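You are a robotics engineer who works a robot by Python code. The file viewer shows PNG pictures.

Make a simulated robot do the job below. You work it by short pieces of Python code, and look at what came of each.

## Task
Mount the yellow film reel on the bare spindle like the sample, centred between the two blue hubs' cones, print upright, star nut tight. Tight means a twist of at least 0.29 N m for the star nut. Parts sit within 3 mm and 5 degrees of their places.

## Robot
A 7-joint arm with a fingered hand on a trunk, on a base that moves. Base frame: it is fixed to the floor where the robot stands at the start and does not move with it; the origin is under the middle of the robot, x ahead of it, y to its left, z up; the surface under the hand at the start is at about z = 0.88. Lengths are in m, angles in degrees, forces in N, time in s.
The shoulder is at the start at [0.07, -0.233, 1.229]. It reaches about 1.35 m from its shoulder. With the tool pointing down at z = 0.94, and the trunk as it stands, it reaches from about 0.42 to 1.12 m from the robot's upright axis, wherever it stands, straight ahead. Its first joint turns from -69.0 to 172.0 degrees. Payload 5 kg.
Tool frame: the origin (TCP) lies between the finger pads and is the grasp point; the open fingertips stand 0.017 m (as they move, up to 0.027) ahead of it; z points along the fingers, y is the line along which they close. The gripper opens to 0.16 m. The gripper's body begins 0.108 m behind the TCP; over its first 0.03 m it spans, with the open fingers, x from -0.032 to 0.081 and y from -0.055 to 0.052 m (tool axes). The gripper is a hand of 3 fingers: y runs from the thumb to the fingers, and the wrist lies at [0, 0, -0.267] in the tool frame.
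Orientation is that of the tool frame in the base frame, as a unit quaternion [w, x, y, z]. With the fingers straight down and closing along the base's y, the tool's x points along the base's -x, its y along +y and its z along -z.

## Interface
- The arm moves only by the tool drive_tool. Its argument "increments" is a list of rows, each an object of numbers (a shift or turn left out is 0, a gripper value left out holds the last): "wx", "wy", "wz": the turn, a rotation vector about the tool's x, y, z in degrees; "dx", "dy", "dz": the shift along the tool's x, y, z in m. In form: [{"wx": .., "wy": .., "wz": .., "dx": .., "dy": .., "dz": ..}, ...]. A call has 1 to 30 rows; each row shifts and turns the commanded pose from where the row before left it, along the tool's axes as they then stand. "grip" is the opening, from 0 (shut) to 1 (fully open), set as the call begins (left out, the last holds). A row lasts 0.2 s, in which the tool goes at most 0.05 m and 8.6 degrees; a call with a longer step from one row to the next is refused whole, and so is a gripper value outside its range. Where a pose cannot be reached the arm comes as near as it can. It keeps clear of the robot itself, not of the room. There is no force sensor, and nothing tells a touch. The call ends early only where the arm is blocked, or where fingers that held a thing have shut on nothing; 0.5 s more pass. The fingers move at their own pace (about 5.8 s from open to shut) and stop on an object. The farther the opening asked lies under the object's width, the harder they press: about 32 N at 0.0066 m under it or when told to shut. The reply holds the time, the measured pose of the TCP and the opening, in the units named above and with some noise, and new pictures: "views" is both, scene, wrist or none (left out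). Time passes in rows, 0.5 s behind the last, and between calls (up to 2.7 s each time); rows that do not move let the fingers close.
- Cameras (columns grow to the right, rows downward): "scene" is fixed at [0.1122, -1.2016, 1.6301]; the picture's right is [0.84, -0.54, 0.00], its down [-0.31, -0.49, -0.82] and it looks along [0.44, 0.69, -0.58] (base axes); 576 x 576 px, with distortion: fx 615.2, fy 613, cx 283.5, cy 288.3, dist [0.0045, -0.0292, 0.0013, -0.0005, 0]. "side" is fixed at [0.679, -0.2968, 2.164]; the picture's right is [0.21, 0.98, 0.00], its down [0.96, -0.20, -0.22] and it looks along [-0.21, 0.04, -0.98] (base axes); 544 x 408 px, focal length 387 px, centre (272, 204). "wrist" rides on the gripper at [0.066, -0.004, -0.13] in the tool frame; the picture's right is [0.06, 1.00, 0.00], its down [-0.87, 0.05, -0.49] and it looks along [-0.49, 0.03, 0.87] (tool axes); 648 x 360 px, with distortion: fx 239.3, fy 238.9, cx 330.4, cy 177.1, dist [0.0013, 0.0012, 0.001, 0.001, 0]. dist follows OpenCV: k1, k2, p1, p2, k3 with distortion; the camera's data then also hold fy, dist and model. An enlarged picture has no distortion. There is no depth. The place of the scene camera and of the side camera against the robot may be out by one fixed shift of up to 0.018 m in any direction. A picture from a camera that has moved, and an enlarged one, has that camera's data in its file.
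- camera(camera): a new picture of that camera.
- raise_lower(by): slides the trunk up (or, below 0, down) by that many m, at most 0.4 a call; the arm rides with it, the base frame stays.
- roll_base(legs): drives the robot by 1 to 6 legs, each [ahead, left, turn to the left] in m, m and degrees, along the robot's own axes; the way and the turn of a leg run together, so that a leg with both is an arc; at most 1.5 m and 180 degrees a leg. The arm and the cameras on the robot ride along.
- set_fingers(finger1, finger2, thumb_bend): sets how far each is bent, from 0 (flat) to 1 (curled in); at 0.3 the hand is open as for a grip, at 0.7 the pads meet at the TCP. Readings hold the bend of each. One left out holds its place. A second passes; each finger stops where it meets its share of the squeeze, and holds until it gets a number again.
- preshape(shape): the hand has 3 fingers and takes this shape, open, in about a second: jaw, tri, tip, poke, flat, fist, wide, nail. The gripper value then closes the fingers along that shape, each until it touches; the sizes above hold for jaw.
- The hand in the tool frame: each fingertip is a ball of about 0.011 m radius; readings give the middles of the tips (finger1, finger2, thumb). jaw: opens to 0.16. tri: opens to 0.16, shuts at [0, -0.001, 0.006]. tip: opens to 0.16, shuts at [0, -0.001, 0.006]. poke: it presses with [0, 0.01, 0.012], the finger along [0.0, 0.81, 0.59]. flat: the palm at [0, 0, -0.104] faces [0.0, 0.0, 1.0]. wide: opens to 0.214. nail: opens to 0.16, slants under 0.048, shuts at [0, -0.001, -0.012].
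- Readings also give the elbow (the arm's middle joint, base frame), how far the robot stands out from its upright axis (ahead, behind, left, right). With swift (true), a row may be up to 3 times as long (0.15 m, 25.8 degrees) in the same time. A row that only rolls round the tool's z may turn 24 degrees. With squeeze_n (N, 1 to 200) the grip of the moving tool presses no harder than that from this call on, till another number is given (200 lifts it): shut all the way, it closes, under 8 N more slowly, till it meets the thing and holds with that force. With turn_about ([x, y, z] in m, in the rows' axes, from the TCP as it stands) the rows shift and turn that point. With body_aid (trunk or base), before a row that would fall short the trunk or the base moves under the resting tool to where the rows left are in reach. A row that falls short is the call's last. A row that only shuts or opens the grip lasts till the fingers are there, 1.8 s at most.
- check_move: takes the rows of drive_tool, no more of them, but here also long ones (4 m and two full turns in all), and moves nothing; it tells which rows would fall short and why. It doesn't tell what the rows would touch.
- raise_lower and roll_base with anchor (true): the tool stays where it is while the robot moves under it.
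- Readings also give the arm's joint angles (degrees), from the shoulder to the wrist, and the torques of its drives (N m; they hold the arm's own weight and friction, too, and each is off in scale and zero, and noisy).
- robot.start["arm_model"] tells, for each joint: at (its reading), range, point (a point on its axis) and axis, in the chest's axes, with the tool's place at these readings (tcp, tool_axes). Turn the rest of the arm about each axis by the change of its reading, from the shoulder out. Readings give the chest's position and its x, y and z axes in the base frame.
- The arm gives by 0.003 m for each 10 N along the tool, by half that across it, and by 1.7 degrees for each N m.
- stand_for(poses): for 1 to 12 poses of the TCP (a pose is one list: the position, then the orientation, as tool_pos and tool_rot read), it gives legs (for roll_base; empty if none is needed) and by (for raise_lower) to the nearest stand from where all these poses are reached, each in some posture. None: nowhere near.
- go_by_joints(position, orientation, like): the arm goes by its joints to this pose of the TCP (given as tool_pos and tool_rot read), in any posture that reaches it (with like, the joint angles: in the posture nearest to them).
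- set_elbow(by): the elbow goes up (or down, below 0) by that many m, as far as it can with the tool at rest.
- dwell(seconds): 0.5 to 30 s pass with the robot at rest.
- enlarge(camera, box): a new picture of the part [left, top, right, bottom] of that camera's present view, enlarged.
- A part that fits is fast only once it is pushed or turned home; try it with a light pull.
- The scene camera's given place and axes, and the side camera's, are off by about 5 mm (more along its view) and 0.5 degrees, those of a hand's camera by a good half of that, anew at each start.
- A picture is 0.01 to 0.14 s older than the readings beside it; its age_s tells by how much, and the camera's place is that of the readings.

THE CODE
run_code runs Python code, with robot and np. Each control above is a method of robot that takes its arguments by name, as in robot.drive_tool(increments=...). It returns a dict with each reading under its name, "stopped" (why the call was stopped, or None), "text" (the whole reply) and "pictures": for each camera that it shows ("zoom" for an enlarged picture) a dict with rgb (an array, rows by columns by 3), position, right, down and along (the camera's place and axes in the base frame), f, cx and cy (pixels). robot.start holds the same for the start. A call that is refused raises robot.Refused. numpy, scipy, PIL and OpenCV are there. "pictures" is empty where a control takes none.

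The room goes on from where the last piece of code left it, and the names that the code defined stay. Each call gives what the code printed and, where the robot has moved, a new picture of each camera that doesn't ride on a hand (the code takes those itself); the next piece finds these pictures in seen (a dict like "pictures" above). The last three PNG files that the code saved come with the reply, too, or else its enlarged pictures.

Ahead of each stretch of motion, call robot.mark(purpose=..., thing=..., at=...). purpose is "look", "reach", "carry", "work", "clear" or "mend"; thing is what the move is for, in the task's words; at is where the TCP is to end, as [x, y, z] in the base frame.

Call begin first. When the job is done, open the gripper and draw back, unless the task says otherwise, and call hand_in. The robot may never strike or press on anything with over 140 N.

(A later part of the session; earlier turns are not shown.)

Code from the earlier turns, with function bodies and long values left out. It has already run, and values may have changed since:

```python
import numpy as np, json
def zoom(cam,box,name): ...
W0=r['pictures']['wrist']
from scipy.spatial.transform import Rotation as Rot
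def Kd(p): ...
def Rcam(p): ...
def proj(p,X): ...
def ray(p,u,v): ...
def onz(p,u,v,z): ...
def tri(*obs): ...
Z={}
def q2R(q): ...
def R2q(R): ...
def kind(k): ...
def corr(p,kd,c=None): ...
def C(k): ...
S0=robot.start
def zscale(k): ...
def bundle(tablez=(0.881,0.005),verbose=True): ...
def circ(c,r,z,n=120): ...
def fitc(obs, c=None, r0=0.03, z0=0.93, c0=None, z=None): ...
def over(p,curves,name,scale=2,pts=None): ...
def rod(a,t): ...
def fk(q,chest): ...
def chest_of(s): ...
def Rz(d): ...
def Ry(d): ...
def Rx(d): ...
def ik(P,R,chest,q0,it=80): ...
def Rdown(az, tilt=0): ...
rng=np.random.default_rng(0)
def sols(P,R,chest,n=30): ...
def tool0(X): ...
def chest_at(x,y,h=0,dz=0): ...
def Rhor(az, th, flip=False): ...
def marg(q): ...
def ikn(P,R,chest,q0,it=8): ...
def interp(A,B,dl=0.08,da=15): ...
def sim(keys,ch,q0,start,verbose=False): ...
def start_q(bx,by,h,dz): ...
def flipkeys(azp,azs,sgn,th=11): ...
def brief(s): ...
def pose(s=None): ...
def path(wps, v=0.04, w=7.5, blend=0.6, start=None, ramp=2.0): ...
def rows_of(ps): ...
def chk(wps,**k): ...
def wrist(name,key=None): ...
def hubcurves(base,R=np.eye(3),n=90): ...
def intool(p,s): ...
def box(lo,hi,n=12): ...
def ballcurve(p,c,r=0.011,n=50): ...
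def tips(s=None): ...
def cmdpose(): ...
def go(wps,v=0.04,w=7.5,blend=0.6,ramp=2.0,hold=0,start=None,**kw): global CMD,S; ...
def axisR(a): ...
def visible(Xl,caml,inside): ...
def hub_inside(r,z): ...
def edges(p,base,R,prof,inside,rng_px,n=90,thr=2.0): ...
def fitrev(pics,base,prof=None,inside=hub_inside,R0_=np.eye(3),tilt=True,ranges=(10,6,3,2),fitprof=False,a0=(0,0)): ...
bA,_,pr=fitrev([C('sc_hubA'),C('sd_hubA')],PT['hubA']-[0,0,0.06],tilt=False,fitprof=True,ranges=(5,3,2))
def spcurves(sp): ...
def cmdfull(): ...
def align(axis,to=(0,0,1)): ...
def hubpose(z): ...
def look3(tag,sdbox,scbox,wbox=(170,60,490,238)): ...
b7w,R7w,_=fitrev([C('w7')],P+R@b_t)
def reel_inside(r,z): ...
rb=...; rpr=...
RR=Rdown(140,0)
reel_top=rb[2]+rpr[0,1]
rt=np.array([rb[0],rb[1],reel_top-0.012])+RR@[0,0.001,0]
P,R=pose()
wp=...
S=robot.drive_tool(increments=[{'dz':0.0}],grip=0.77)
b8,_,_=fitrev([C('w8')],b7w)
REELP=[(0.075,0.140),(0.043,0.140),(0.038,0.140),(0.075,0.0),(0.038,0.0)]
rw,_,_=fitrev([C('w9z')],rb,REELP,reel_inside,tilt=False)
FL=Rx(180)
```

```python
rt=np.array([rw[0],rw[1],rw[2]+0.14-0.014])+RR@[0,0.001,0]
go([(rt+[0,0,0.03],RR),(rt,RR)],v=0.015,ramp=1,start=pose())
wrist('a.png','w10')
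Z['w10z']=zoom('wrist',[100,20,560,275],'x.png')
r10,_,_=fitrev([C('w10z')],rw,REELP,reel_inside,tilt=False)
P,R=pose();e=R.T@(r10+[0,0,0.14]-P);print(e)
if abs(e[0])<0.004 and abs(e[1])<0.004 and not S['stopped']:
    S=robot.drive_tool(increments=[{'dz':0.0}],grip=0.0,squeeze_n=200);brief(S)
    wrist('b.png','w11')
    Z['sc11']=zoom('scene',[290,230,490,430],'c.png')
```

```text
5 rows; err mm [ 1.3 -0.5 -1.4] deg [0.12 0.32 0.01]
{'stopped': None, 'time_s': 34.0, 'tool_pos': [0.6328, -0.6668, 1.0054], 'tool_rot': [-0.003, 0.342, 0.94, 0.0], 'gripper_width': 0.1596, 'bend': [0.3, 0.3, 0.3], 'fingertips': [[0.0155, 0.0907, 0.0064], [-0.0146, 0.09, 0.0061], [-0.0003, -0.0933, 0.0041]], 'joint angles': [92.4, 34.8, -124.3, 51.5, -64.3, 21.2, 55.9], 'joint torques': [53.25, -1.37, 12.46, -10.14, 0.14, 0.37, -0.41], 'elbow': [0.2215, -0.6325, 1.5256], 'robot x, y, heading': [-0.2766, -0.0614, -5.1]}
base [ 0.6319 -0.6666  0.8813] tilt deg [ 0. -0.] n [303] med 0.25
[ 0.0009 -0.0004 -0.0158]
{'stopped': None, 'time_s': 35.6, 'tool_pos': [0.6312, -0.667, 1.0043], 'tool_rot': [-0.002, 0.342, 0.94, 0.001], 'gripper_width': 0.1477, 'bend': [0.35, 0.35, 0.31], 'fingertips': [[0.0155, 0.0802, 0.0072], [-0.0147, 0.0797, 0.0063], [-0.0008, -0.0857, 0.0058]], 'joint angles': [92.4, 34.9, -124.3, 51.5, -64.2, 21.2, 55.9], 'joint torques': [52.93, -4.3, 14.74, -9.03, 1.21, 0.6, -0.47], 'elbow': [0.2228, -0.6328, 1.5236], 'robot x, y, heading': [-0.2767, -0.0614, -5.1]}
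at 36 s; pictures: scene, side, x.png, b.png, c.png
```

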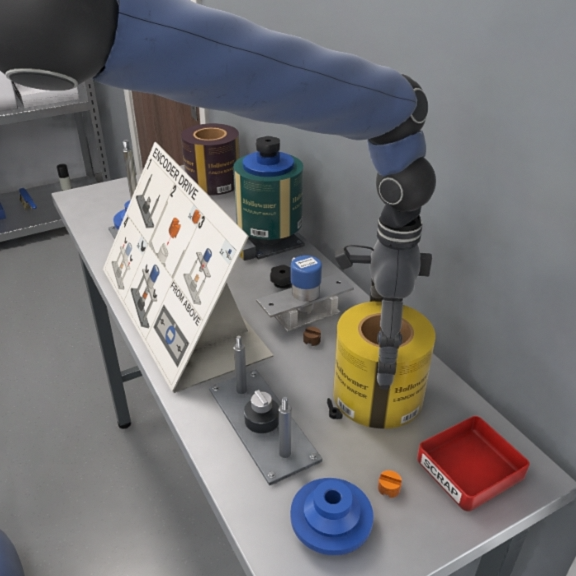

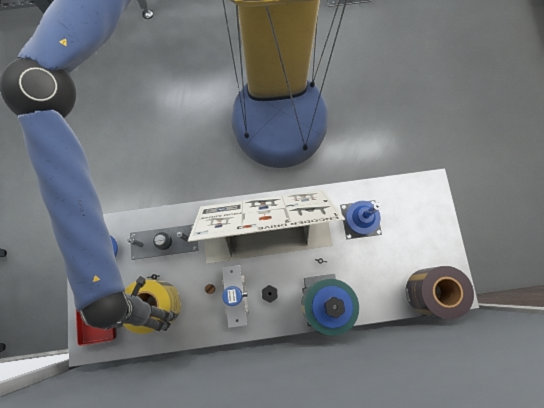

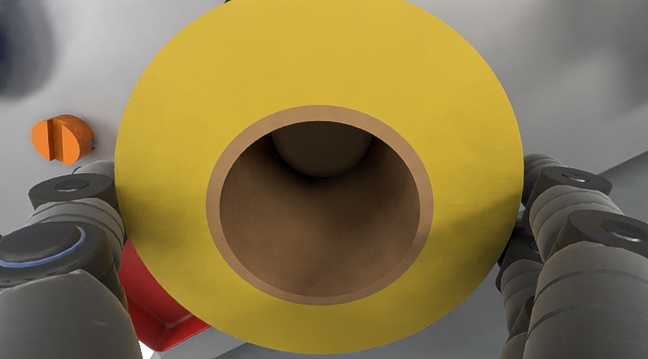

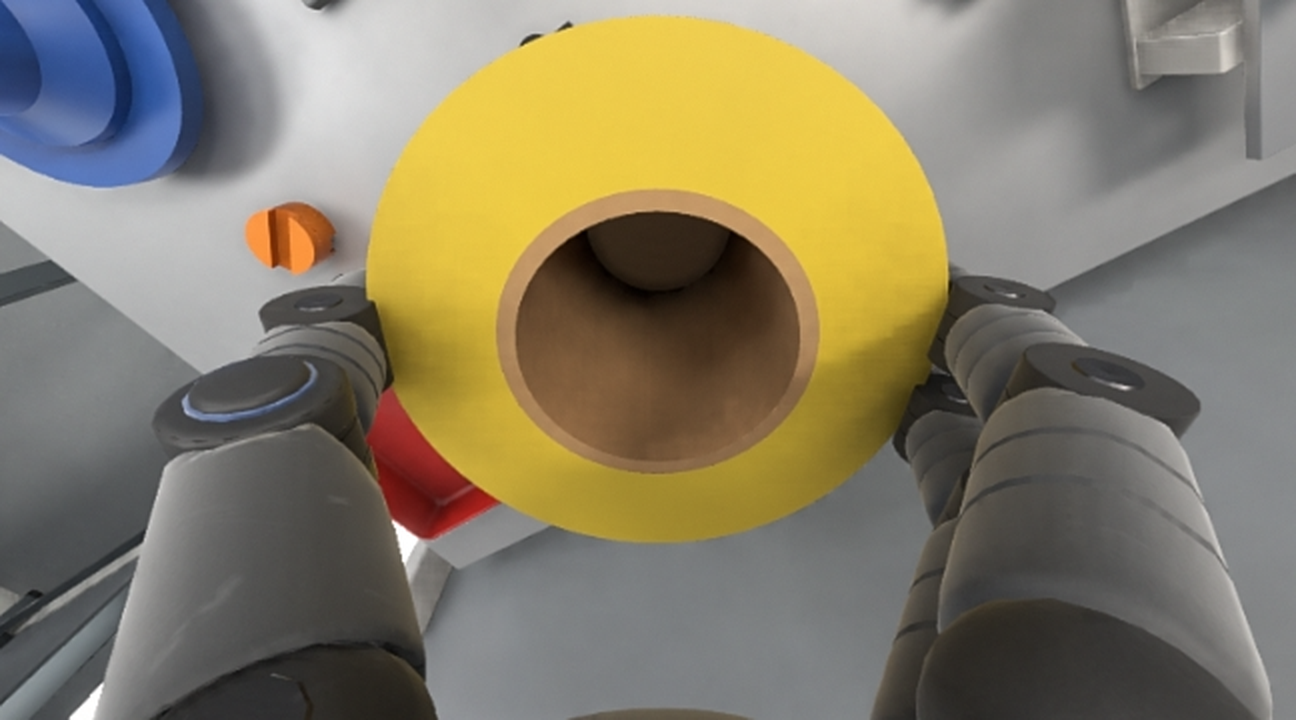

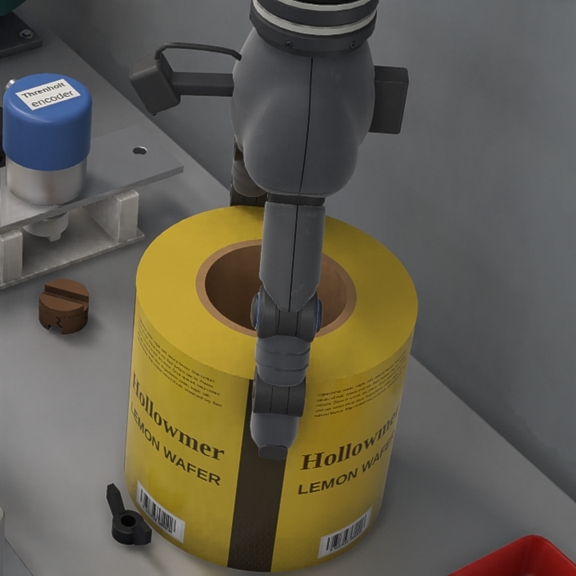

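```python
def reel_in_tool(tag,guess_t):
    Z[tag]=zoom('wrist',[100,0,590,272],'a.png');P,R=pose()
    b,Rr,_=fitrev([C(tag)],P+R@guess_t-[0,0,0.14],REELP,reel_inside,ranges=(14,8,4,2))
    top=b+Rr[:,2]*0.14;e=R.T@(top-P);print('top in tool',e);return e,b,Rr
e11,_,_=reel_in_tool('w11z',e)
robot.mark(purpose='carry',thing='yellow film reel',at=[0.4945,0.0385,1.053])
P,R=pose()
go([(P+[0,0,0.03],RR)],v=0.015,ramp=1,start=pose())
e12,_,_=reel_in_tool('w12z',e11)
Z['sc12']=zoom('scene',[290,230,490,430],'c.png')
```

```text
base [ 0.6291 -0.6673  0.8805] tilt deg [ 0.1  -0.26] n [294] med 0.24
top in tool [ 0.0009 -0.0019 -0.0162]
4 rows; err mm [-0.4  0.8  1.2] deg [-0.   -0.    0.12]
{'stopped': None, 'time_s': 37.5, 'tool_pos': [0.6308, -0.6662, 1.0355], 'tool_rot': [0.0, 0.341, 0.94, 0.0], 'gripper_width': 0.1477, 'bend': [0.35, 0.35, 0.32], 'fingertips': [[0.0155, 0.0802, 0.0072], [-0.0147, 0.0797, 0.0063], [-0.0008, -0.0857, 0.0058]], 'joint angles': [94.9, 36.2, -123.5, 54.4, -66.2, 20.0, 56.3], 'joint torques': [65.88, -2.62, 18.1, -12.4, -0.16, 0.33, -0.47], 'elbow': [0.2151, -0.6434, 1.5437], 'robot x, y, heading': [-0.2767, -0.0614, -5.1]}
base [ 0.6311 -0.6671  0.9111] tilt deg [-0.06  0.03] n [295] med 0.23
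top in tool [-0.0006 -0.0005 -0.0156]
at 37 s; pictures: scene, side, a.png, c.png
```

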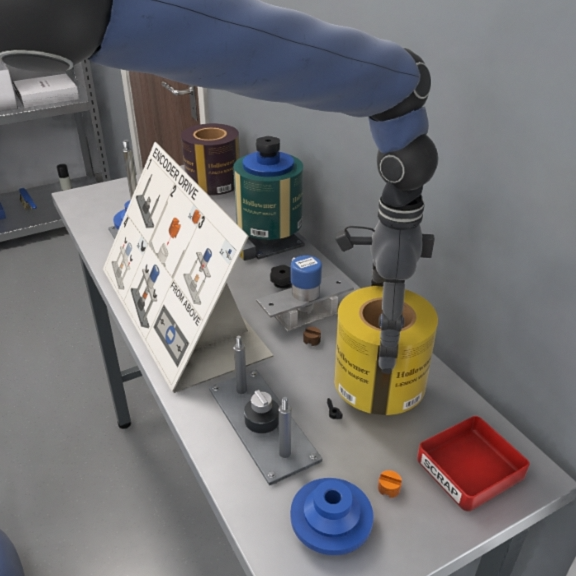

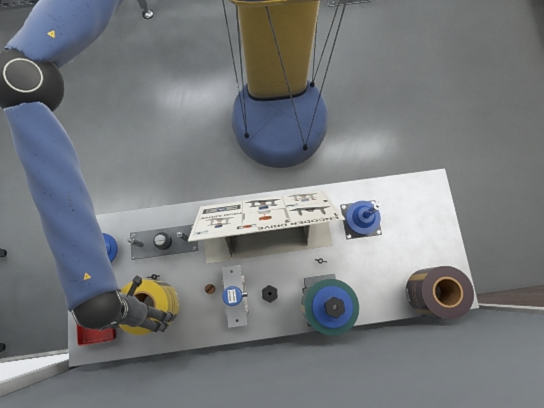

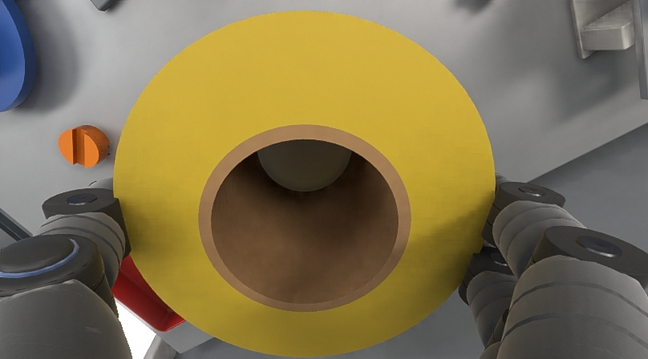

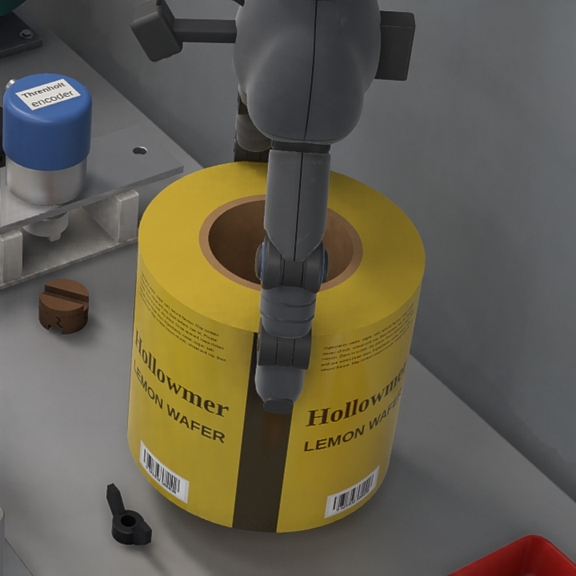

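```python
SPxy=np.array([0.4945,0.0385])
def reelpose(zb,e=None):
    e=e12 if e is None else e
    return np.r_[SPxy,zb+0.14]-RR@e,RR
wp=[([0.63,-0.65,1.20],RR),([0.615,-0.52,1.305],RR),([0.56,-0.15,1.315],RR),(reelpose(1.185)),reelpose(1.12),reelpose(0.98)]
chk(wp,v=0.045)
go(wp,v=0.042,ramp=2,blend=0.7,start=pose())
e13,b13,R13=reel_in_tool('w13z',e12)
Z['sc13']=zoom('scene',[50,90,200,240],'c.png');Z['sd13']=zoom('side',[315,160,435,250],'b.png')
```

```text
27 every row is in reach
fingertips at the last pose, as now bent (base frame): [[0.536, 0.109, 1.096], [0.559, 0.09, 1.096], [0.441, -0.027, 1.097]]
29 rows; err mm [ 4.5  0.9 -4.4] deg [-0.11  0.04  0.12]
{'stopped': None, 'time_s': 44.3, 'tool_pos': [0.4989, 0.0402, 1.1], 'tool_rot': [0.0, 0.341, 0.94, -0.001], 'gripper_width': 0.147, 'bend': [0.35, 0.35, 0.32], 'fingertips': [[0.0144, 0.0817, 0.0063], [-0.0149, 0.0812, 0.0073], [0.0005, -0.0838, 0.007]], 'joint angles': [102.5, 0.6, -116.4, 85.8, -64.8, 13.9, 120.4], 'joint torques': [59.61, 4.61, 23.27, -11.26, -0.01, 0.12, -0.51], 'elbow': [0.3252, -0.3168, 1.6315], 'robot x, y, heading': [-0.2766, -0.0614, -5.1]}
base [0.4989 0.0412 0.9759] tilt deg [-0.04 -0.2 ] n [294] med 0.22
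top in tool [ 0.0004  0.0003 -0.0159]
at 44 s; pictures: scene, side, a.png, c.png, b.png
```

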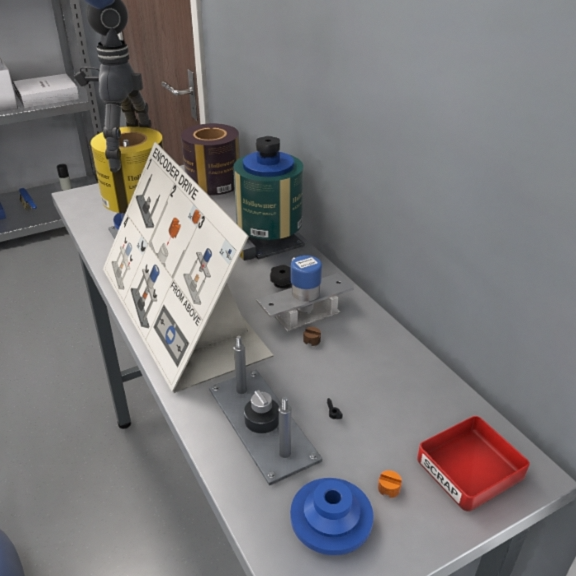

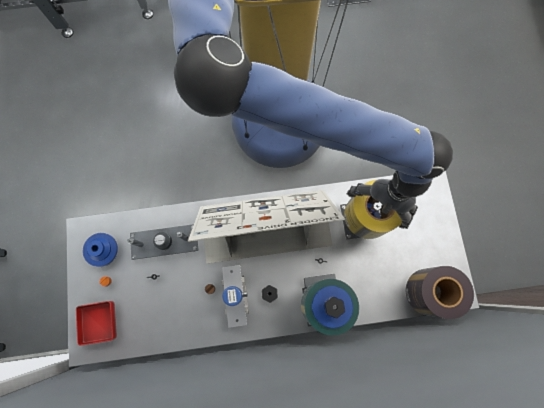

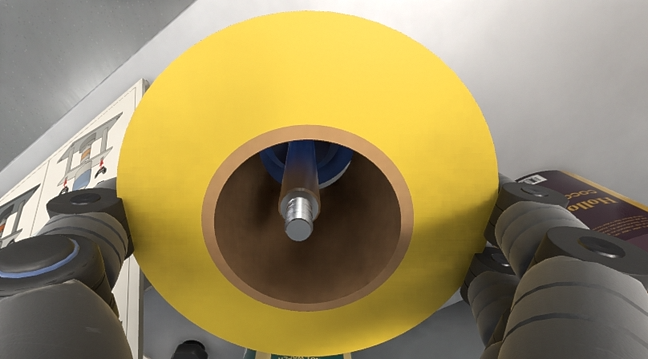

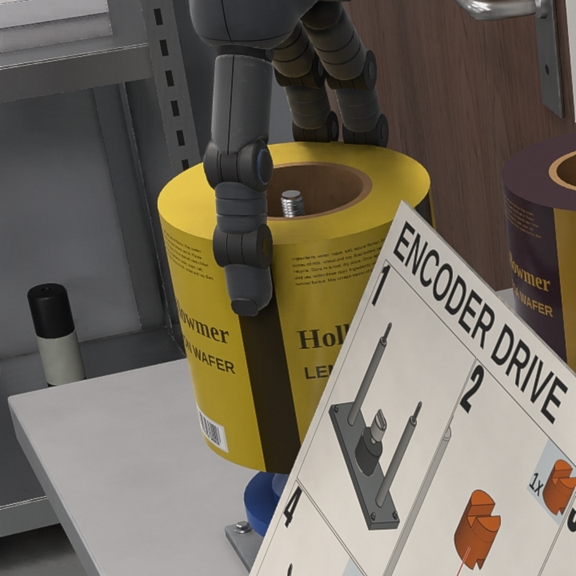

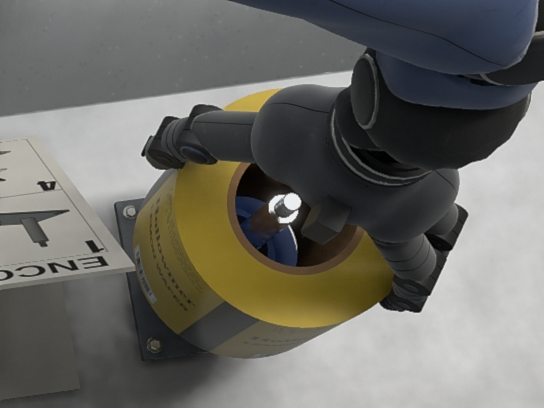

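```python
bf,Rf,_=fitrev([C('sc13'),C('sd13')],b13,REELP,reel_inside,ranges=(6,4,2))
print('spindle top by wrist',onz(C('w13z'),298.5,230.5,1.1157))
Pc,Rc=cmdfull()
```

```text
base [0.4977 0.041  0.9766] tilt deg [ 0.09 -0.08] n [223, 250] med 0.26
spindle top by wrist [0.4958 0.0385 1.1157]
meas-cmd mm [ 2.6  2.1 -3.2] deg [-0.01  0.18  0.28] sv [1.001 1.    0.999]
at 44 s; pictures: scene, side
```

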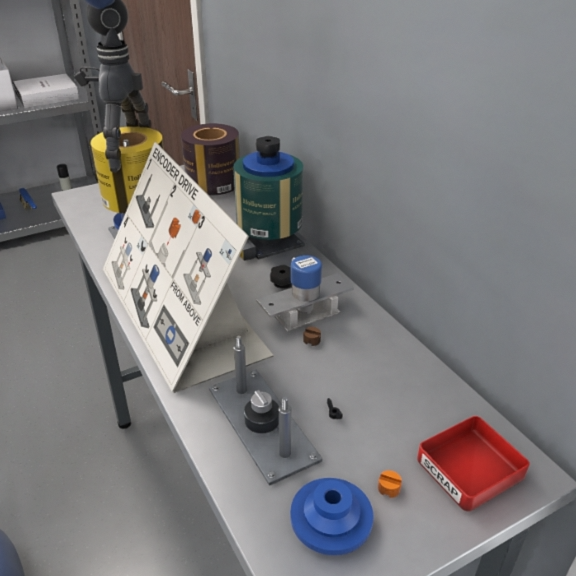

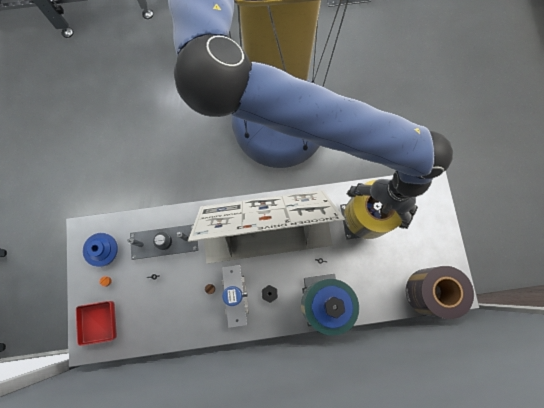

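```python
go([reelpose(0.955,e13),reelpose(0.9265,e13)],v=0.009,ramp=1,start=(Pc+[0.001,0.001,-0.001],Rc))
e14,b14,R14=reel_in_tool('w14z',e13)
Z['sc14']=zoom('scene',[60,110,200,250],'c.png');Z['sd14']=zoom('side',[315,165,435,255],'b.png')
bf,Rf,_=fitrev([C('sc14'),C('sd14')],b14,REELP,reel_inside,ranges=(6,4,2))
```

```text
7 rows; err mm [-2.5 -0.7  3.8] deg [-0.11  0.04  0.12]
{'stopped': None, 'time_s': 46.2, 'tool_pos': [0.4921, 0.0373, 1.0544], 'tool_rot': [0.0, 0.341, 0.94, -0.001], 'gripper_width': 0.147, 'bend': [0.35, 0.35, 0.32], 'fingertips': [[0.0144, 0.0817, 0.0063], [-0.0149, 0.0812, 0.0073], [0.0005, -0.0838, 0.007]], 'joint angles': [99.4, 0.2, -118.1, 85.0, -62.9, 11.3, 120.2], 'joint torques': [56.43, 1.54, 21.2, -8.53, -0.19, 0.15, -0.46], 'elbow': [0.3295, -0.3161, 1.6011], 'robot x, y, heading': [-0.2766, -0.0614, -5.1]}
base [0.4936 0.041  0.9296] tilt deg [-0.02 -0.29] n [279] med 0.22
top in tool [ 0.0008  0.0031 -0.0152]
base [0.4925 0.0389 0.929 ] tilt deg [ 0.13 -0.13] n [195, 230] med 0.28
at 46 s; pictures: scene, side, a.png, c.png, b.png
```

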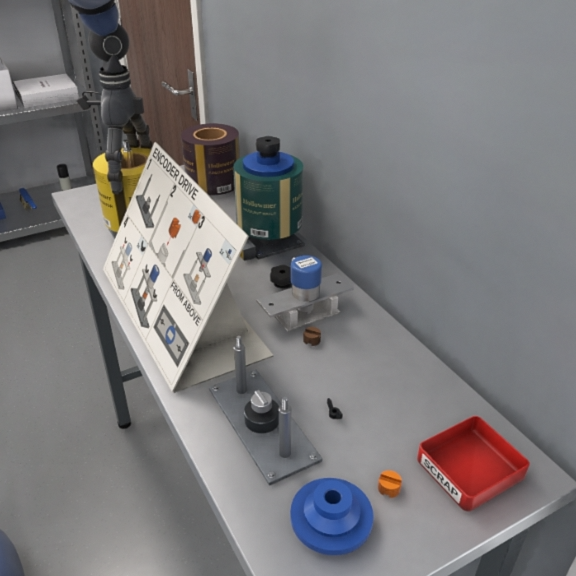

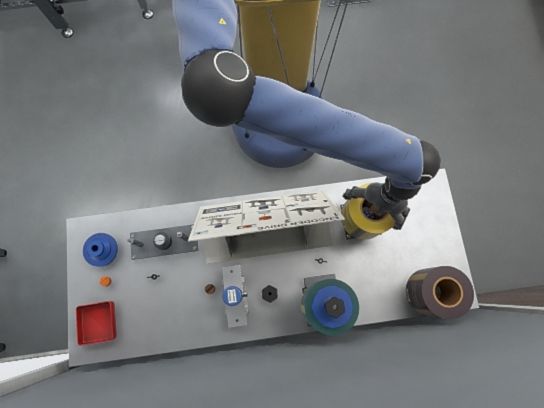

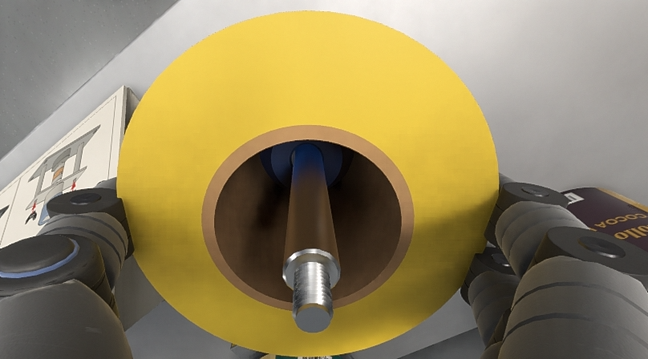

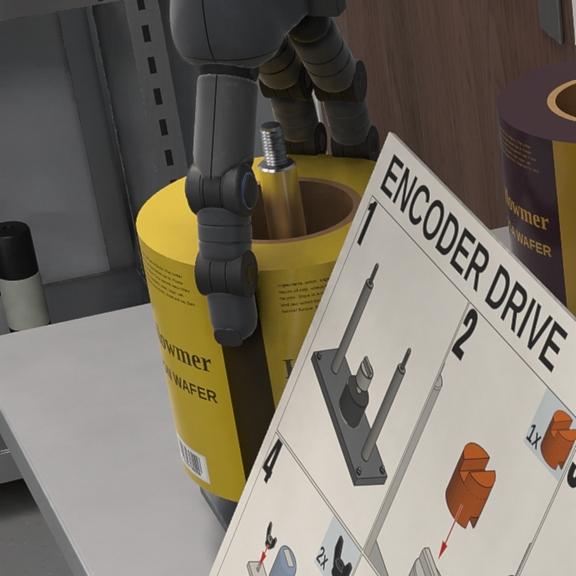

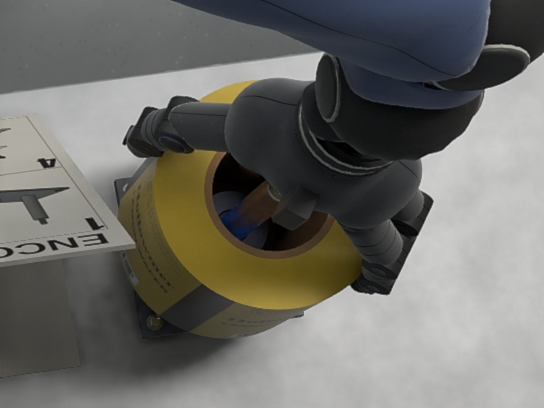

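```python
WT=intool(corr(W0,'w'),S0)
def onx(u,v,x):
    o,r=ray(WT,u/2-0.25,v/2-0.25);return o+r*(x-o[0])/r[0]
print('pinch: thumb J3',onx(392,308,0.0118),'J2',onx(213,388,0.0165),'f J3',onx(952,282,0.026),'J2',onx(1097,367,0.027))
print('open: thumb J3',onx(303,304,0.0118),'J2',onx(255,382,0.0165),'f J3',onx(1017,290,0.026),'J2',onx(1087,367,0.027))
def fingerpts(x,J1,J2,J3,T,th=False):
    out=[];sph=rng.normal(size=(200,3));sph/=np.linalg.norm(sph,axis=1)[:,None]
    Pn=[np.array([x,*a]) for a in (J1,J2,J3,T)]
    for a,b,r in zip(Pn,Pn[1:],(0.014,0.012,0.011) if th else (0.013,0.011,0.0105)):
        for t in np.linspace(0,1,10): out.append(a+(b-a)*t+sph*r)
    t=np.linspace(0,2*np.pi,40)
    for c,r,h in ((Pn[1],0.015 if th else 0.013,0.014 if th else 0.012),(Pn[2],0.012,0.012 if th else 0.011)):
        for xx in np.linspace(-h,h,5): out.append(c+np.c_[np.full(40,xx),r*np.cos(t),r*np.sin(t)])
    return np.vstack(out)
a3,a2,f3,f2=onx(392,308,0.0118),onx(213,388,0.0165),onx(952,282,0.026),onx(1097,367,0.027)
TH=fingerpts(0,(-0.036,-0.112),a2[1:],a3[1:],(-0.064,0.005),True)
F2=fingerpts(-0.015,(0.036,-0.112),f2[1:],f3[1:],(0.062,0.006))
F1=fingerpts(0.015,(0.036,-0.112),(0.0713,-0.0588),(0.0858,-0.0194),(0.0905,0.006))
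PSI=np.degrees(np.arctan2(15,126))
def Rpick(az,th): 
    R=Rhor(az,th)@Rz(-PSI);return R
R=Rpick(0,12);print(R@[-0.015,0.126,0])
for th in (10,12):
  for ahead in (0,0.005):
    R=Rx(180)@Rpick(0,th);c=R@[-0.0075,-0.001,0.0055]+[ahead,0,0]
    for nm,X in (('thumb',TH),('f2',F2),('f1',F1)):
        Y=X@R.T-c;r=np.hypot(Y[:,0],Y[:,1]);m=r<0.076
        print(th,ahead,nm,'min r below reel top',round(r[Y[:,2]<-0.016].min(),4) if (Y[:,2]<-0.016).any() else None,'drop',round(-Y[m,2].min()-0.0055,4) if m.any() else None)
```

```text
pinch: thumb J3 [ 0.0118 -0.0681 -0.0196] J2 [ 0.0165 -0.0751 -0.0632] f J3 [ 0.026   0.0707 -0.0165] J2 [ 0.027   0.0723 -0.0591]
open: thumb J3 [ 0.0118 -0.0893 -0.0201] J2 [ 0.0165 -0.0701 -0.0609] f J3 [ 0.026   0.0853 -0.0196] J2 [ 0.027   0.0704 -0.0593]
[ 0.     -0.1269  0.    ]
10 0 thumb min r below reel top 0.0606 drop 0.0126
10 0 f2 min r below reel top 0.0695 drop 0.0119
10 0 f1 min r below reel top 0.0721 drop 0.0455
10 0.005 thumb min r below reel top 0.0623 drop 0.0126
10 0.005 f2 min r below reel top 0.0718 drop 0.0115
10 0.005 f1 min r below reel top 0.0733 drop 0.0408
12 0 thumb min r below reel top 0.0604 drop 0.0138
12 0 f2 min r below reel top 0.0659 drop 0.013
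12 0 f1 min r below reel top 0.0718 drop 0.0476
12 0.005 thumb min r below reel top 0.0621 drop 0.0138
12 0.005 f2 min r below reel top 0.068 drop 0.0126
12 0.005 f1 min r below reel top 0.0729 drop 0.042
at 46 s; pictures: none, as the robot has not moved
```

```python
HC_T=np.array([-0.0075,-0.013,0.0055])
hubA=np.array([0.4209,-0.8226,0.9007])
def pickpose(az,th,c,flip=False,ahead=0.003):
    R=Rpick(az,th);d=np.array([np.cos(np.radians(az)),np.sin(np.radians(az)),0])
    if flip: R=Rot.from_rotvec(np.pi*d).as_matrix()@R
    return np.array(c)-ahead*d-R@HC_T,R
ch=chest_of(S);P,R=pose()
up=(P+[0,0,0.20],R)
qup,e=ikn(up[0],up[1],ch,S['joint angles'],10);print(np.round(qup))
for azp in (-15,-25):
    Pp,Rp=pickpose(azp,12,hubA)
    qp,e=ik(Pp,Rp,ch,[-14,40,-5,93,22,-12,130]);qp,e=ikn(Pp,Rp,ch,qp,40);print('pick',azp,np.round(qp),fk(qp,ch)[2][3])
    Ph=Pp+[-0.02,0.02,0.30]
    qh,e=ikn(Ph,Rp,ch,qp,40);print('high',np.round(qh),fk(qh,ch)[2][3])
    for t in np.linspace(0,1,9):
        p,Rr,pts,_=fk(qup+(qh-qup)*t,ch);print('   ',np.round(p,2),np.round(Rr[:,2],2),'wrist',np.round(pts[5],2),'elbow',np.round(pts[3],2))
    ps=[pose(),up]+interp(up,(Ph,Rp),0.2,30)+[(Pp,Rp)]
    print(robot.check_move(increments=rows_of(ps))['text'])
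```

```text
[ 115.    2. -116.   89.  -65.   26.  122.]
pick -15 [-14.  35.  11.  89.  -2.  -3. 120.] [-0.3263 -0.6152  1.0741]
high [-14.  37.  32. 116. -27. -28. 133.] [-0.3315 -0.642   1.0955]
    [0.49 0.04 1.25] [-0. -0. -1.] wrist [0.49 0.04 1.52] elbow [ 0.29 -0.32  1.75]
    [0.42 0.18 1.24] [-0.13  0.39 -0.91] wrist [0.45 0.08 1.48] elbow [ 0.33 -0.37  1.61]
    [0.4  0.25 1.29] [-0.16  0.73 -0.67] wrist [0.44 0.06 1.47] elbow [ 0.32 -0.41  1.46]
    [0.45 0.23 1.36] [-0.02  0.93 -0.36] wrist [ 0.46 -0.02  1.46] elbow [ 0.28 -0.45  1.33]
    [0.54 0.11 1.39] [ 0.26  0.96 -0.11] wrist [ 0.47 -0.14  1.41] elbow [ 0.19 -0.5   1.21]
    [ 0.61 -0.09  1.35] [0.6 0.8 0. ] wrist [ 0.45 -0.3   1.35] elbow [ 0.08 -0.54  1.12]
    [ 0.62 -0.34  1.27] [ 0.87  0.5  -0.03] wrist [ 0.39 -0.47  1.28] elbow [-0.06 -0.57  1.07]
    [ 0.54 -0.59  1.21] [ 0.98  0.12 -0.13] wrist [ 0.27 -0.62  1.25] elbow [-0.2  -0.61  1.06]
    [ 0.39 -0.81  1.21] [ 0.94 -0.25 -0.21] wrist [ 0.14 -0.74  1.27] elbow [-0.33 -0.64  1.1 ]
every row is in reach
fingertips at the last pose, as now bent (base frame): [[0.402, -0.911, 0.927], [0.396, -0.913, 0.898], [0.438, -0.753, 0.894]]
pick -25 [-13.  33.   7.  91.  10. -12. 119.] [-0.3214 -0.5982  1.0616]
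high [-14.  37.  26. 119. -12. -39. 129.] [-0.3304 -0.6381  1.092 ]
    [0.49 0.04 1.25] [-0. -0. -1.] wrist [0.49 0.04 1.52] elbow [ 0.29 -0.32  1.75]
    [0.42 0.19 1.23] [-0.11  0.4  -0.91] wrist [0.45 0.08 1.47] elbow [ 0.33 -0.37  1.61]
    [0.4  0.27 1.29] [-0.12  0.75 -0.65] wrist [0.44 0.07 1.46] elbow [ 0.32 -0.41  1.46]
    [0.46 0.25 1.36] [ 0.04  0.94 -0.33] wrist [ 0.45 -0.    1.45] elbow [ 0.28 -0.45  1.32]
    [0.55 0.13 1.39] [ 0.35  0.93 -0.07] wrist [ 0.46 -0.12  1.41] elbow [ 0.19 -0.49  1.2 ]
    [ 0.63 -0.08  1.36] [0.69 0.72 0.02] wrist [ 0.44 -0.27  1.35] elbow [ 0.08 -0.53  1.12]
    [ 0.63 -0.33  1.28] [ 0.93  0.37 -0.02] wrist [ 0.38 -0.43  1.29] elbow [-0.06 -0.57  1.06]
    [ 0.54 -0.59  1.22] [ 0.99 -0.04 -0.14] wrist [ 0.28 -0.58  1.25] elbow [-0.2  -0.61  1.06]
    [ 0.39 -0.81  1.21] [ 0.89 -0.41 -0.21] wrist [ 0.15 -0.7   1.27] elbow [-0.33 -0.64  1.09]
every row is in reach
fingertips at the last pose, as now bent (base frame): [[0.387, -0.906, 0.928], [0.38, -0.907, 0.899], [0.45, -0.757, 0.895]]
at 46 s; pictures: scene, side
```

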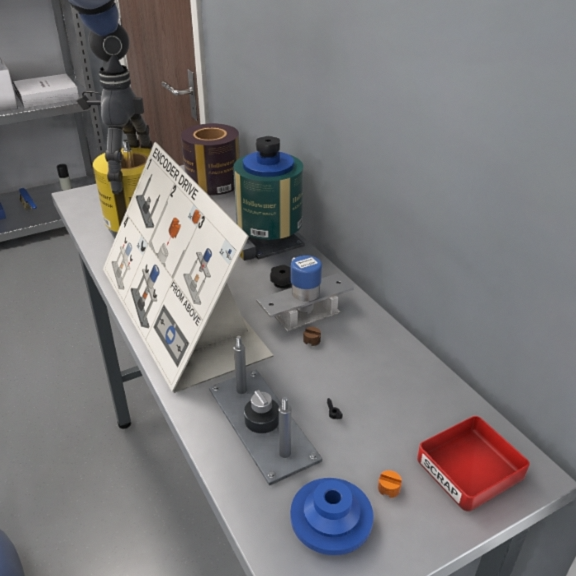

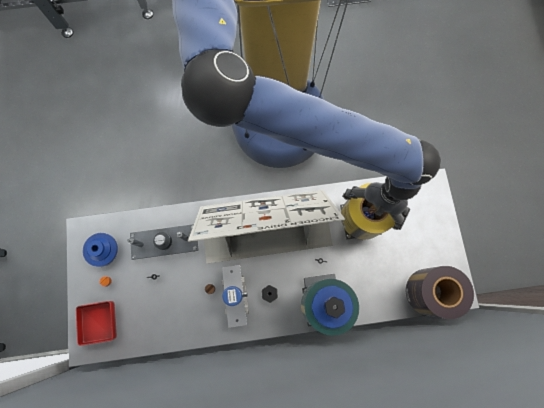

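```python
SEAT=np.array([0.4945,0.0385,1.0693+0.0055])
def flip_wps(azp,azs,sgn,th=12,c0=None):
    c0=hubA if c0 is None else c0
    Pp,Rp=pickpose(azp,th,c0);out=[(Pp+[0,0,0.05],Rp),(Pp+[-0.01,0,0.19],Rp)]
    d=np.array([np.cos(np.radians(azp)),np.sin(np.radians(azp)),0])
    for t,c in ((0.22,[0.40,-0.68,1.20]),(0.5,[0.41,-0.44,1.25]),(0.78,[0.44,-0.18,1.25]),(1,[0.485,0.02,1.23])):
        R=Rz((azs-azp)*t)@Rot.from_rotvec(sgn*np.pi*t*d).as_matrix()@Rp
        out.append((np.array(c)-R@HC_T,R))
    out.append(pickpose(azs,th,SEAT+[0,0,0.095],True))
    return out
up=(P+[0,0,0.15],R)
for azp in (-15,-25):
  Pp,Rp=pickpose(azp,12,hubA);Ph=Pp+[-0.02,0.02,0.25]
  for azs in (15,30):
    for sgn in (1,-1):
        ps=[pose(),up]+interp(up,(Ph,Rp),0.3,45)+[(Pp,Rp)]+flip_wps(azp,azs,sgn)+[pickpose(azs,12,SEAT,True)]
        print(azp,azs,sgn,len(ps)-1,robot.check_move(increments=rows_of(ps))['text'][:700],'\n')
```

```text
-15 15 1 14 would fall short: row 9, 10, 11, 12, 13, 14 (row 9: joint 7 at its end (1 is at the shoulder); short by 0.124 m and 30.0 degrees; another posture of the arm reaches the last pose; with body_aid the robot looks for a place from which the rows are in reach)
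fingertips at the last pose, as now bent (base frame): [[0.477, 0.127, 1.039], [0.471, 0.129, 1.069], [0.513, -0.031, 1.073]] 

-15 15 -1 14 every row is in reach
fingertips at the last pose, as now bent (base frame): [[0.477, 0.127, 1.039], [0.471, 0.129, 1.069], [0.513, -0.031, 1.073]] 

-15 30 1 14 would fall short: row 9, 10, 11, 12, 13, 14 (row 9: joint 7 at its end (1 is at the shoulder); short by 0.127 m and 30.0 degrees; another posture of the arm reaches the last pose; with body_aid the robot looks for a place from which the rows are in reach)
fingertips at the last pose, as now bent (base frame): [[0.455, 0.119, 1.039], [0.449, 0.12, 1.069], [0.53, -0.024, 1.073]] 

-15 30 -1 14 every row is in reach
fingertips at the last pose, as now bent (base frame): [[0.455, 0.119, 1.039], [0.448, 0.12, 1.069], [0.53, -0.024, 1.073]] 

-25 15 1 14 would fall short: row 9, 10, 11, 12, 13, 14 (row 9: joint 7 at its end (1 is at the shoulder); short by 0.111 m and 26.0 degrees; another posture of the arm reaches the last pose; with body_aid the robot looks for a place from which the rows are in reach)
fingertips at the last pose, as now bent (base frame): [[0.477, 0.127, 1.039], [0.471, 0.129, 1.069], [0.513, -0.031, 1.073]] 

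-25 15 -1 14 every row is in reach
fingertips at the last pose, as now bent (base frame): [[0.477, 0.127, 1.039], [0.471, 0.129, 1.069], [0.513, -0.031, 1.073]] 

-25 30 1 14 would fall short: row 9, 10, 11, 12, 13, 14 (row 9: joint 7 at its end (1 is at the shoulder); short by 0.116 m and 29.0 degrees; another posture of the arm reaches the last pose; with body_aid the robot looks for a place from which the rows are in reach)
fingertips at the last pose, as now bent (base frame): [[0.455, 0.119, 1.039], [0.448, 0.119, 1.069], [0.53, -0.025, 1.073]] 

-25 30 -1 14 every row is in reach
fingertips at the last pose, as now bent (base frame): [[0.455, 0.119, 1.039], [0.449, 0.119, 1.069], [0.53, -0.025, 1.073]]
at 46 s; pictures: scene, side
```

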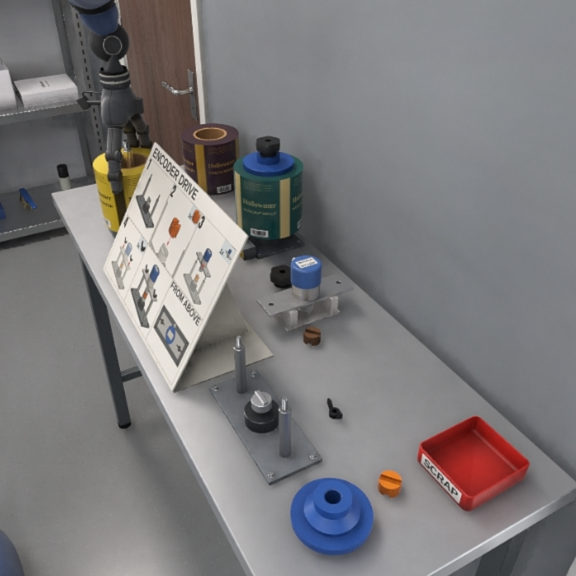

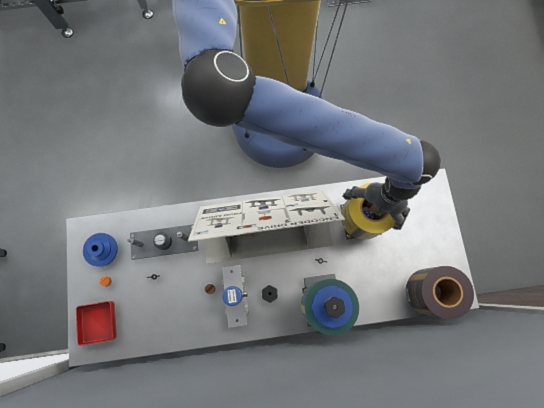

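```python
from scipy.spatial import cKDTree
def cyl(c,r,z0,z1,step=0.004):
    n=max(12,int(2*np.pi*r/step));o=[circ(c,r,z,n) for z in np.arange(z0,z1+1e-6,step)]
    o+=[circ(c,rr,z1,max(6,int(2*np.pi*rr/step))) for rr in np.arange(0,r+1e-6,step)];return np.vstack(o)
def quad(a,b,c,d,n=110):
    u,v=np.meshgrid(np.linspace(0,1,n),np.linspace(0,1,n));u=u.ravel()[:,None];v=v.ravel()[:,None]
    a,b,c,d=map(np.array,(a,b,c,d));return a*(1-u)*(1-v)+b*u*(1-v)+c*u*v+d*(1-u)*v
OB={'card':quad([0.346,-0.481,0.88],[0.372,-0.061,0.88],[0.521,-0.071,1.146],[0.494,-0.492,1.146]),
'spindle':cyl(SPxy,0.01,1.069,1.116),'reel':cyl(SPxy,0.075,0.929,1.0693),
'sample':np.vstack([cyl([0.738,-0.1485],0.075,0.928,1.08),cyl([0.738,-0.1485],0.028,1.08,1.126)]),
'brown':cyl([0.769,0.196],0.075,0.88,1.02),'posts':np.vstack([cyl([0.44,-0.5446],0.008,0.88,1.004),cyl([0.43,-0.6947],0.008,0.88,1.004),cyl([0.435,-0.62],0.026,0.88,0.94)]),
'plate':np.vstack([quad([0.384,-0.725,0.886],[0.470,-0.730,0.886],[0.485,-0.514,0.886],[0.399,-0.509,0.886],60),cyl([0.3928,-0.717],0.005,0.886,0.890),cyl([0.4626,-0.7215],0.005,0.886,0.890)]),
'encoder':np.vstack([cyl([0.654,-0.4186],0.029,0.926,0.998),cyl([0.654,-0.38],0.008,0.97,0.986),quad([0.560,-0.441,0.9265],[0.5646,-0.3838,0.9265],[0.748,-0.396,0.9265],[0.744,-0.454,0.9265],50),quad([0.59,-0.378,0.92],[0.72,-0.386,0.92],[0.72,-0.386,0.88],[0.59,-0.378,0.88],30)]),
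'orange':cyl([0.528,-0.82],0.016,0.88,0.90)}
OT={k:cKDTree(v) for k,v in OB.items()}
THo=fingerpts(0,(-0.036,-0.112),(-0.071,-0.06),(-0.089,-0.02),(-0.0925,0.005),True)
F2o=F1-[0.03,0,0]
BODY=np.vstack([box([-0.032,-0.052,-0.167],[0.032,0.052,-0.108],10),box([-0.049,-0.007,-0.154],[-0.03,0.007,-0.124],4),box([0.03,-0.02,-0.15],[0.082,0.02,-0.11],6),circ([0,0],0.036,-0.19,20),circ([0,0],0.048,-0.267,20)])
HAND=np.vstack([THo[::12],F1[::12],F2o[::12],BODY])
def clearance(ps,pts=None):
    pts=HAND if pts is None else pts;best={}
    dense=[ps[0]]
    for a,b in zip(ps,ps[1:]): dense+=interp(a,b,0.015,4)
    for i,(Pi,Ri) in enumerate(dense):
        X=pts@Ri.T+Pi
        for k,t in OT.items():
            d=t.query(X,distance_upper_bound=0.07)[0].min()
            if d<best.get(k,(0.07,))[0]: best[k]=(round(float(d),4),np.round(Pi,2).tolist())
        m=X[:,0]>0.353+0.07*X[:,1]
        if m.any() and X[m,2].min()-0.88<best.get('table',(0.07,))[0]: best['table']=(round(float(X[m,2].min()-0.88),4),np.round(Pi,2).tolist())
    print(best)
AZP,AZS=-20,12
Pp,Rp=pickpose(AZP,12,hubA);dA=np.array([np.cos(np.radians(AZP)),np.sin(np.radians(AZP)),0])
P,R=pose()
rv=Rot.from_matrix(Rp@R.T).as_rotvec();print(np.degrees(np.linalg.norm(rv)),rv/np.linalg.norm(rv))
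def Rt(t): return Rot.from_rotvec(rv*t).as_matrix()@R
preA=Pp-0.035*dA+[-0.002,-0.006,0.035]
wpA=[(P+[0,0,0.05],R),(P+[0,0.005,0.14],R),([0.46,-0.10,1.26],Rt(0.18)),([0.41,-0.45,1.25],Rt(0.55)),([0.37,-0.74,1.13],Rt(0.85)),(preA+[-0.015,-0.005,0.06],Rp),(preA,Rp)]
ps=path(wpA,v=0.048,w=8.4);print(len(ps))
clearance(ps[3:]+[(Pp,Rp)])
print(robot.check_move(increments=rows_of(ps[::2]+[(Pp,Rp)]+flip_wps(AZP,AZS,-1)+[pickpose(AZS,12,SEAT,True)]))['text'])
```

```text
159.4220920085265 [ 0.5343 -0.3523 -0.7684]
28
{'reel': (0.0656, [0.49, 0.04, 1.15]), 'posts': (0.0275, [0.41, -0.83, 0.91]), 'plate': (0.0081, [0.41, -0.83, 0.91]), 'table': (0.0081, [0.41, -0.83, 0.91])}
every row is in reach
fingertips at the last pose, as now bent (base frame): [[0.482, 0.128, 1.039], [0.476, 0.13, 1.069], [0.509, -0.032, 1.073]]
at 46 s; pictures: scene, side
```

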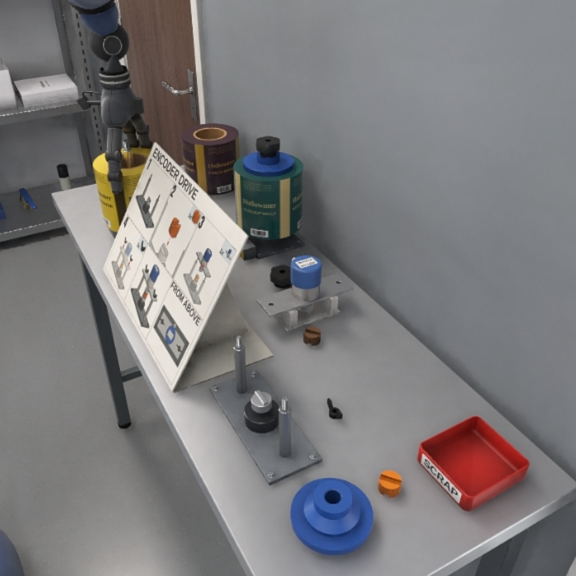

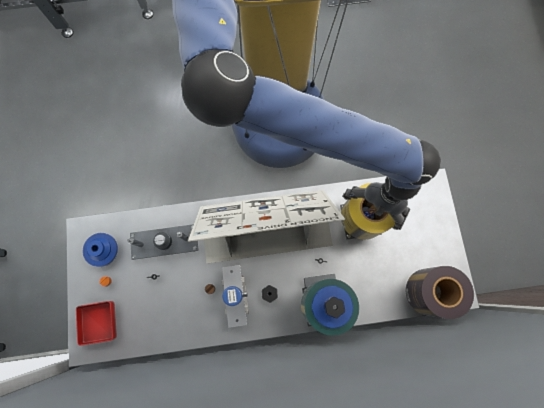

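```python
robot.mark(purpose='clear',thing='yellow film reel',at=[float(x) for x in wpA[1][0]])
S=robot.drive_tool(increments=[{'dz':0.0}],grip=1.0);brief(S)
robot.mark(purpose='reach',thing='upper blue hub',at=[float(x) for x in Pp])
go(wpA,v=0.048,w=8.4,start=cmdfull(),hold=2)
wrist('a.png','w15')
Z['sc15']=zoom('scene',[200,376,400,576],'b.png')
Z['sd15']=zoom('side',[315,165,435,255],'c.png')
Z['sc15r']=zoom('scene',[60,110,200,250],'x.png')
bR,RRe,_=fitrev([C('sc15r'),C('sd15')],bf,REELP,reel_inside,ranges=(6,4,2))
```

```text
{'stopped': None, 'time_s': 47.2, 'tool_pos': [0.4934, 0.0386, 1.0515], 'tool_rot': [0.0, 0.341, 0.94, -0.001], 'gripper_width': 0.1595, 'bend': [0.3, 0.3, 0.3], 'fingertips': [[0.0156, 0.0915, 0.0056], [-0.0147, 0.091, 0.0056], [0.0003, -0.0917, 0.0048]], 'joint angles': [99.5, 0.0, -118.4, 84.9, -62.6, 11.5, 120.2], 'joint torques': [49.33, 3.01, 17.16, -7.04, 0.35, 0.12, -0.31], 'elbow': [0.3295, -0.3121, 1.5985], 'robot x, y, heading': [-0.2766, -0.0614, -5.1]}
meas-cmd mm [-0.6  1.8  0.7] deg [-0.14  0.06  0.12] sv [1.001 1.    0.999]
29 rows; err mm [0.4 1.5 1.4] deg [ 0.03 -0.07  0.1 ]
{'stopped': None, 'time_s': 53.4, 'tool_pos': [0.3762, -0.8242, 0.947], 'tool_rot': [0.145, 0.772, -0.089, 0.613], 'gripper_width': 0.1594, 'bend': [0.3, 0.3, 0.3], 'fingertips': [[0.015, 0.0898, 0.0055], [-0.0147, 0.091, 0.0056], [0.0003, -0.0917, 0.0048]], 'joint angles': [63.9, 71.1, -133.9, 94.2, 62.6, -34.9, 166.2], 'joint torques': [21.31, 17.41, 11.14, -2.21, 3.16, 0.27, -0.39], 'elbow': [-0.1031, -0.8339, 1.4117], 'robot x, y, heading': [-0.2766, -0.0613, -5.1]}
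base [0.4926 0.039  0.929 ] tilt deg [ 0.13 -0.14] n [244, 310] med 0.25
at 53 s; pictures: scene, side, b.png, c.png, x.png
```

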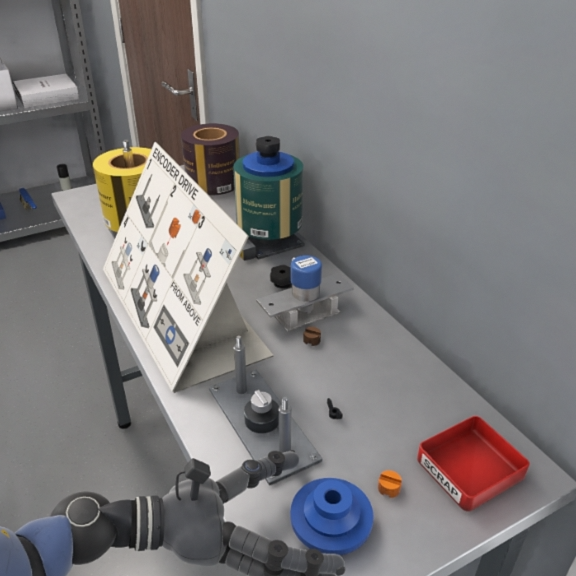

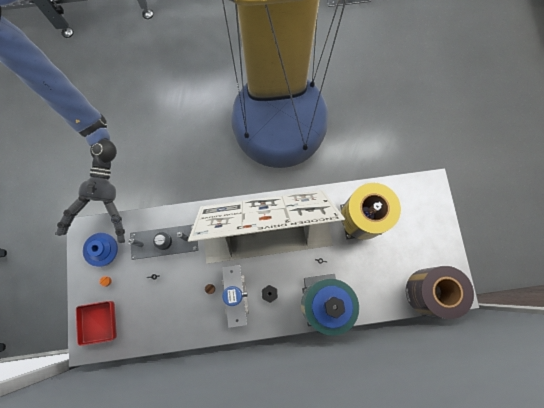

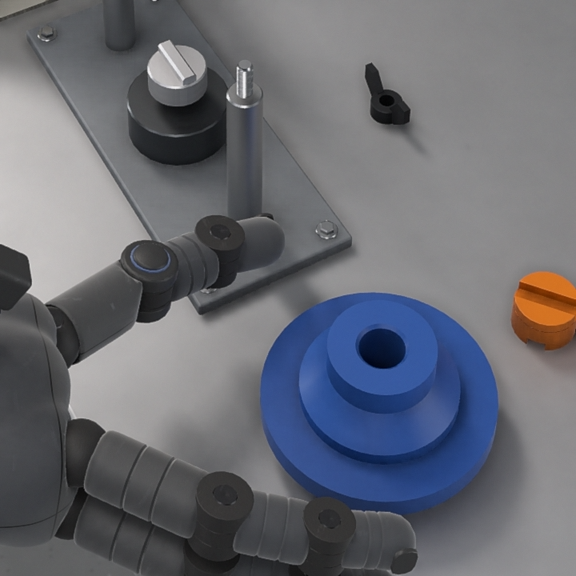

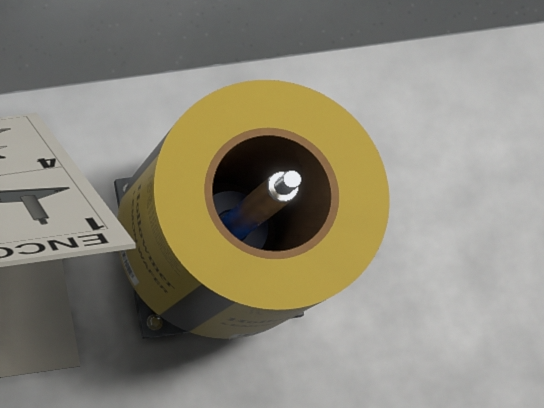

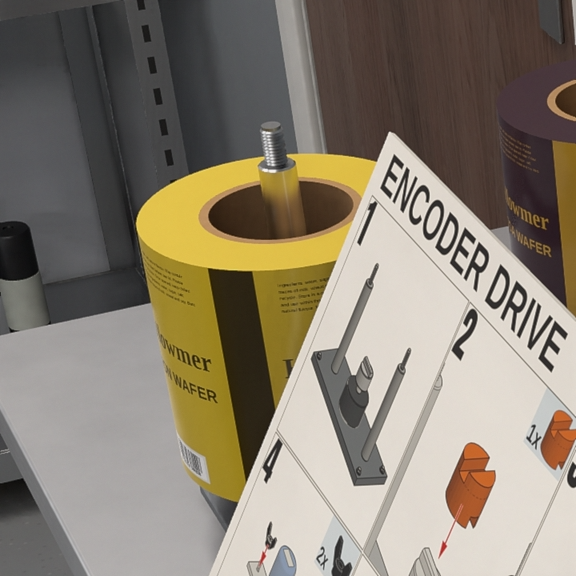

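```python
Z['w15z']=zoom('wrist',[170,90,490,268],'x.png')
bAw,_,_=fitrev([C('w15z')],bA,tilt=False,ranges=(12,6,3,2))
def campose(p):
    # tool pose implied by a wrist picture's camera data
    Wn=intool(W0,S0);R=Rcam(p).T@Rcam(Wn);return np.array(p['position'])-R@Wn['position'],R
Pw,Rw=campose(Z['w15z']);print(Pw,pose()[0])
Pc,Rc=cmdfull()
over(C('w15'),hubcurves(bAw),'a.png')
over(C('sc15'),hubcurves(bA)+[ballcurve(C('sc15'),c) for c in tips()],'b.png')
Z['sd15a']=zoom('side',[45,170,165,275],'x.png')
over(C('sd15a'),hubcurves(bA)+[ballcurve(C('sd15a'),c) for c in tips()],'c.png')
print(robot.check_move(increments=rows_of([(Pc,Rc),(Pp,Rp)]+flip_wps(AZP,AZS,-1)+[pickpose(AZS,12,SEAT,True)]))['text'])
```

```text
base [ 0.4196 -0.8198  0.8798] tilt deg [-0.  0.] n [432] med 0.25
[ 0.3755 -0.8246  0.9452] [ 0.3762 -0.8242  0.947 ]
meas-cmd mm [-0.3  1.3  0.8] deg [ 0.06 -0.07  0.06] sv [1.    1.    0.999]
every row is in reach
fingertips at the last pose, as now bent (base frame): [[0.478, 0.137, 1.042], [0.471, 0.14, 1.071], [0.507, -0.04, 1.077]]
at 53 s; pictures: scene, side, b.png, x.png, c.png
```

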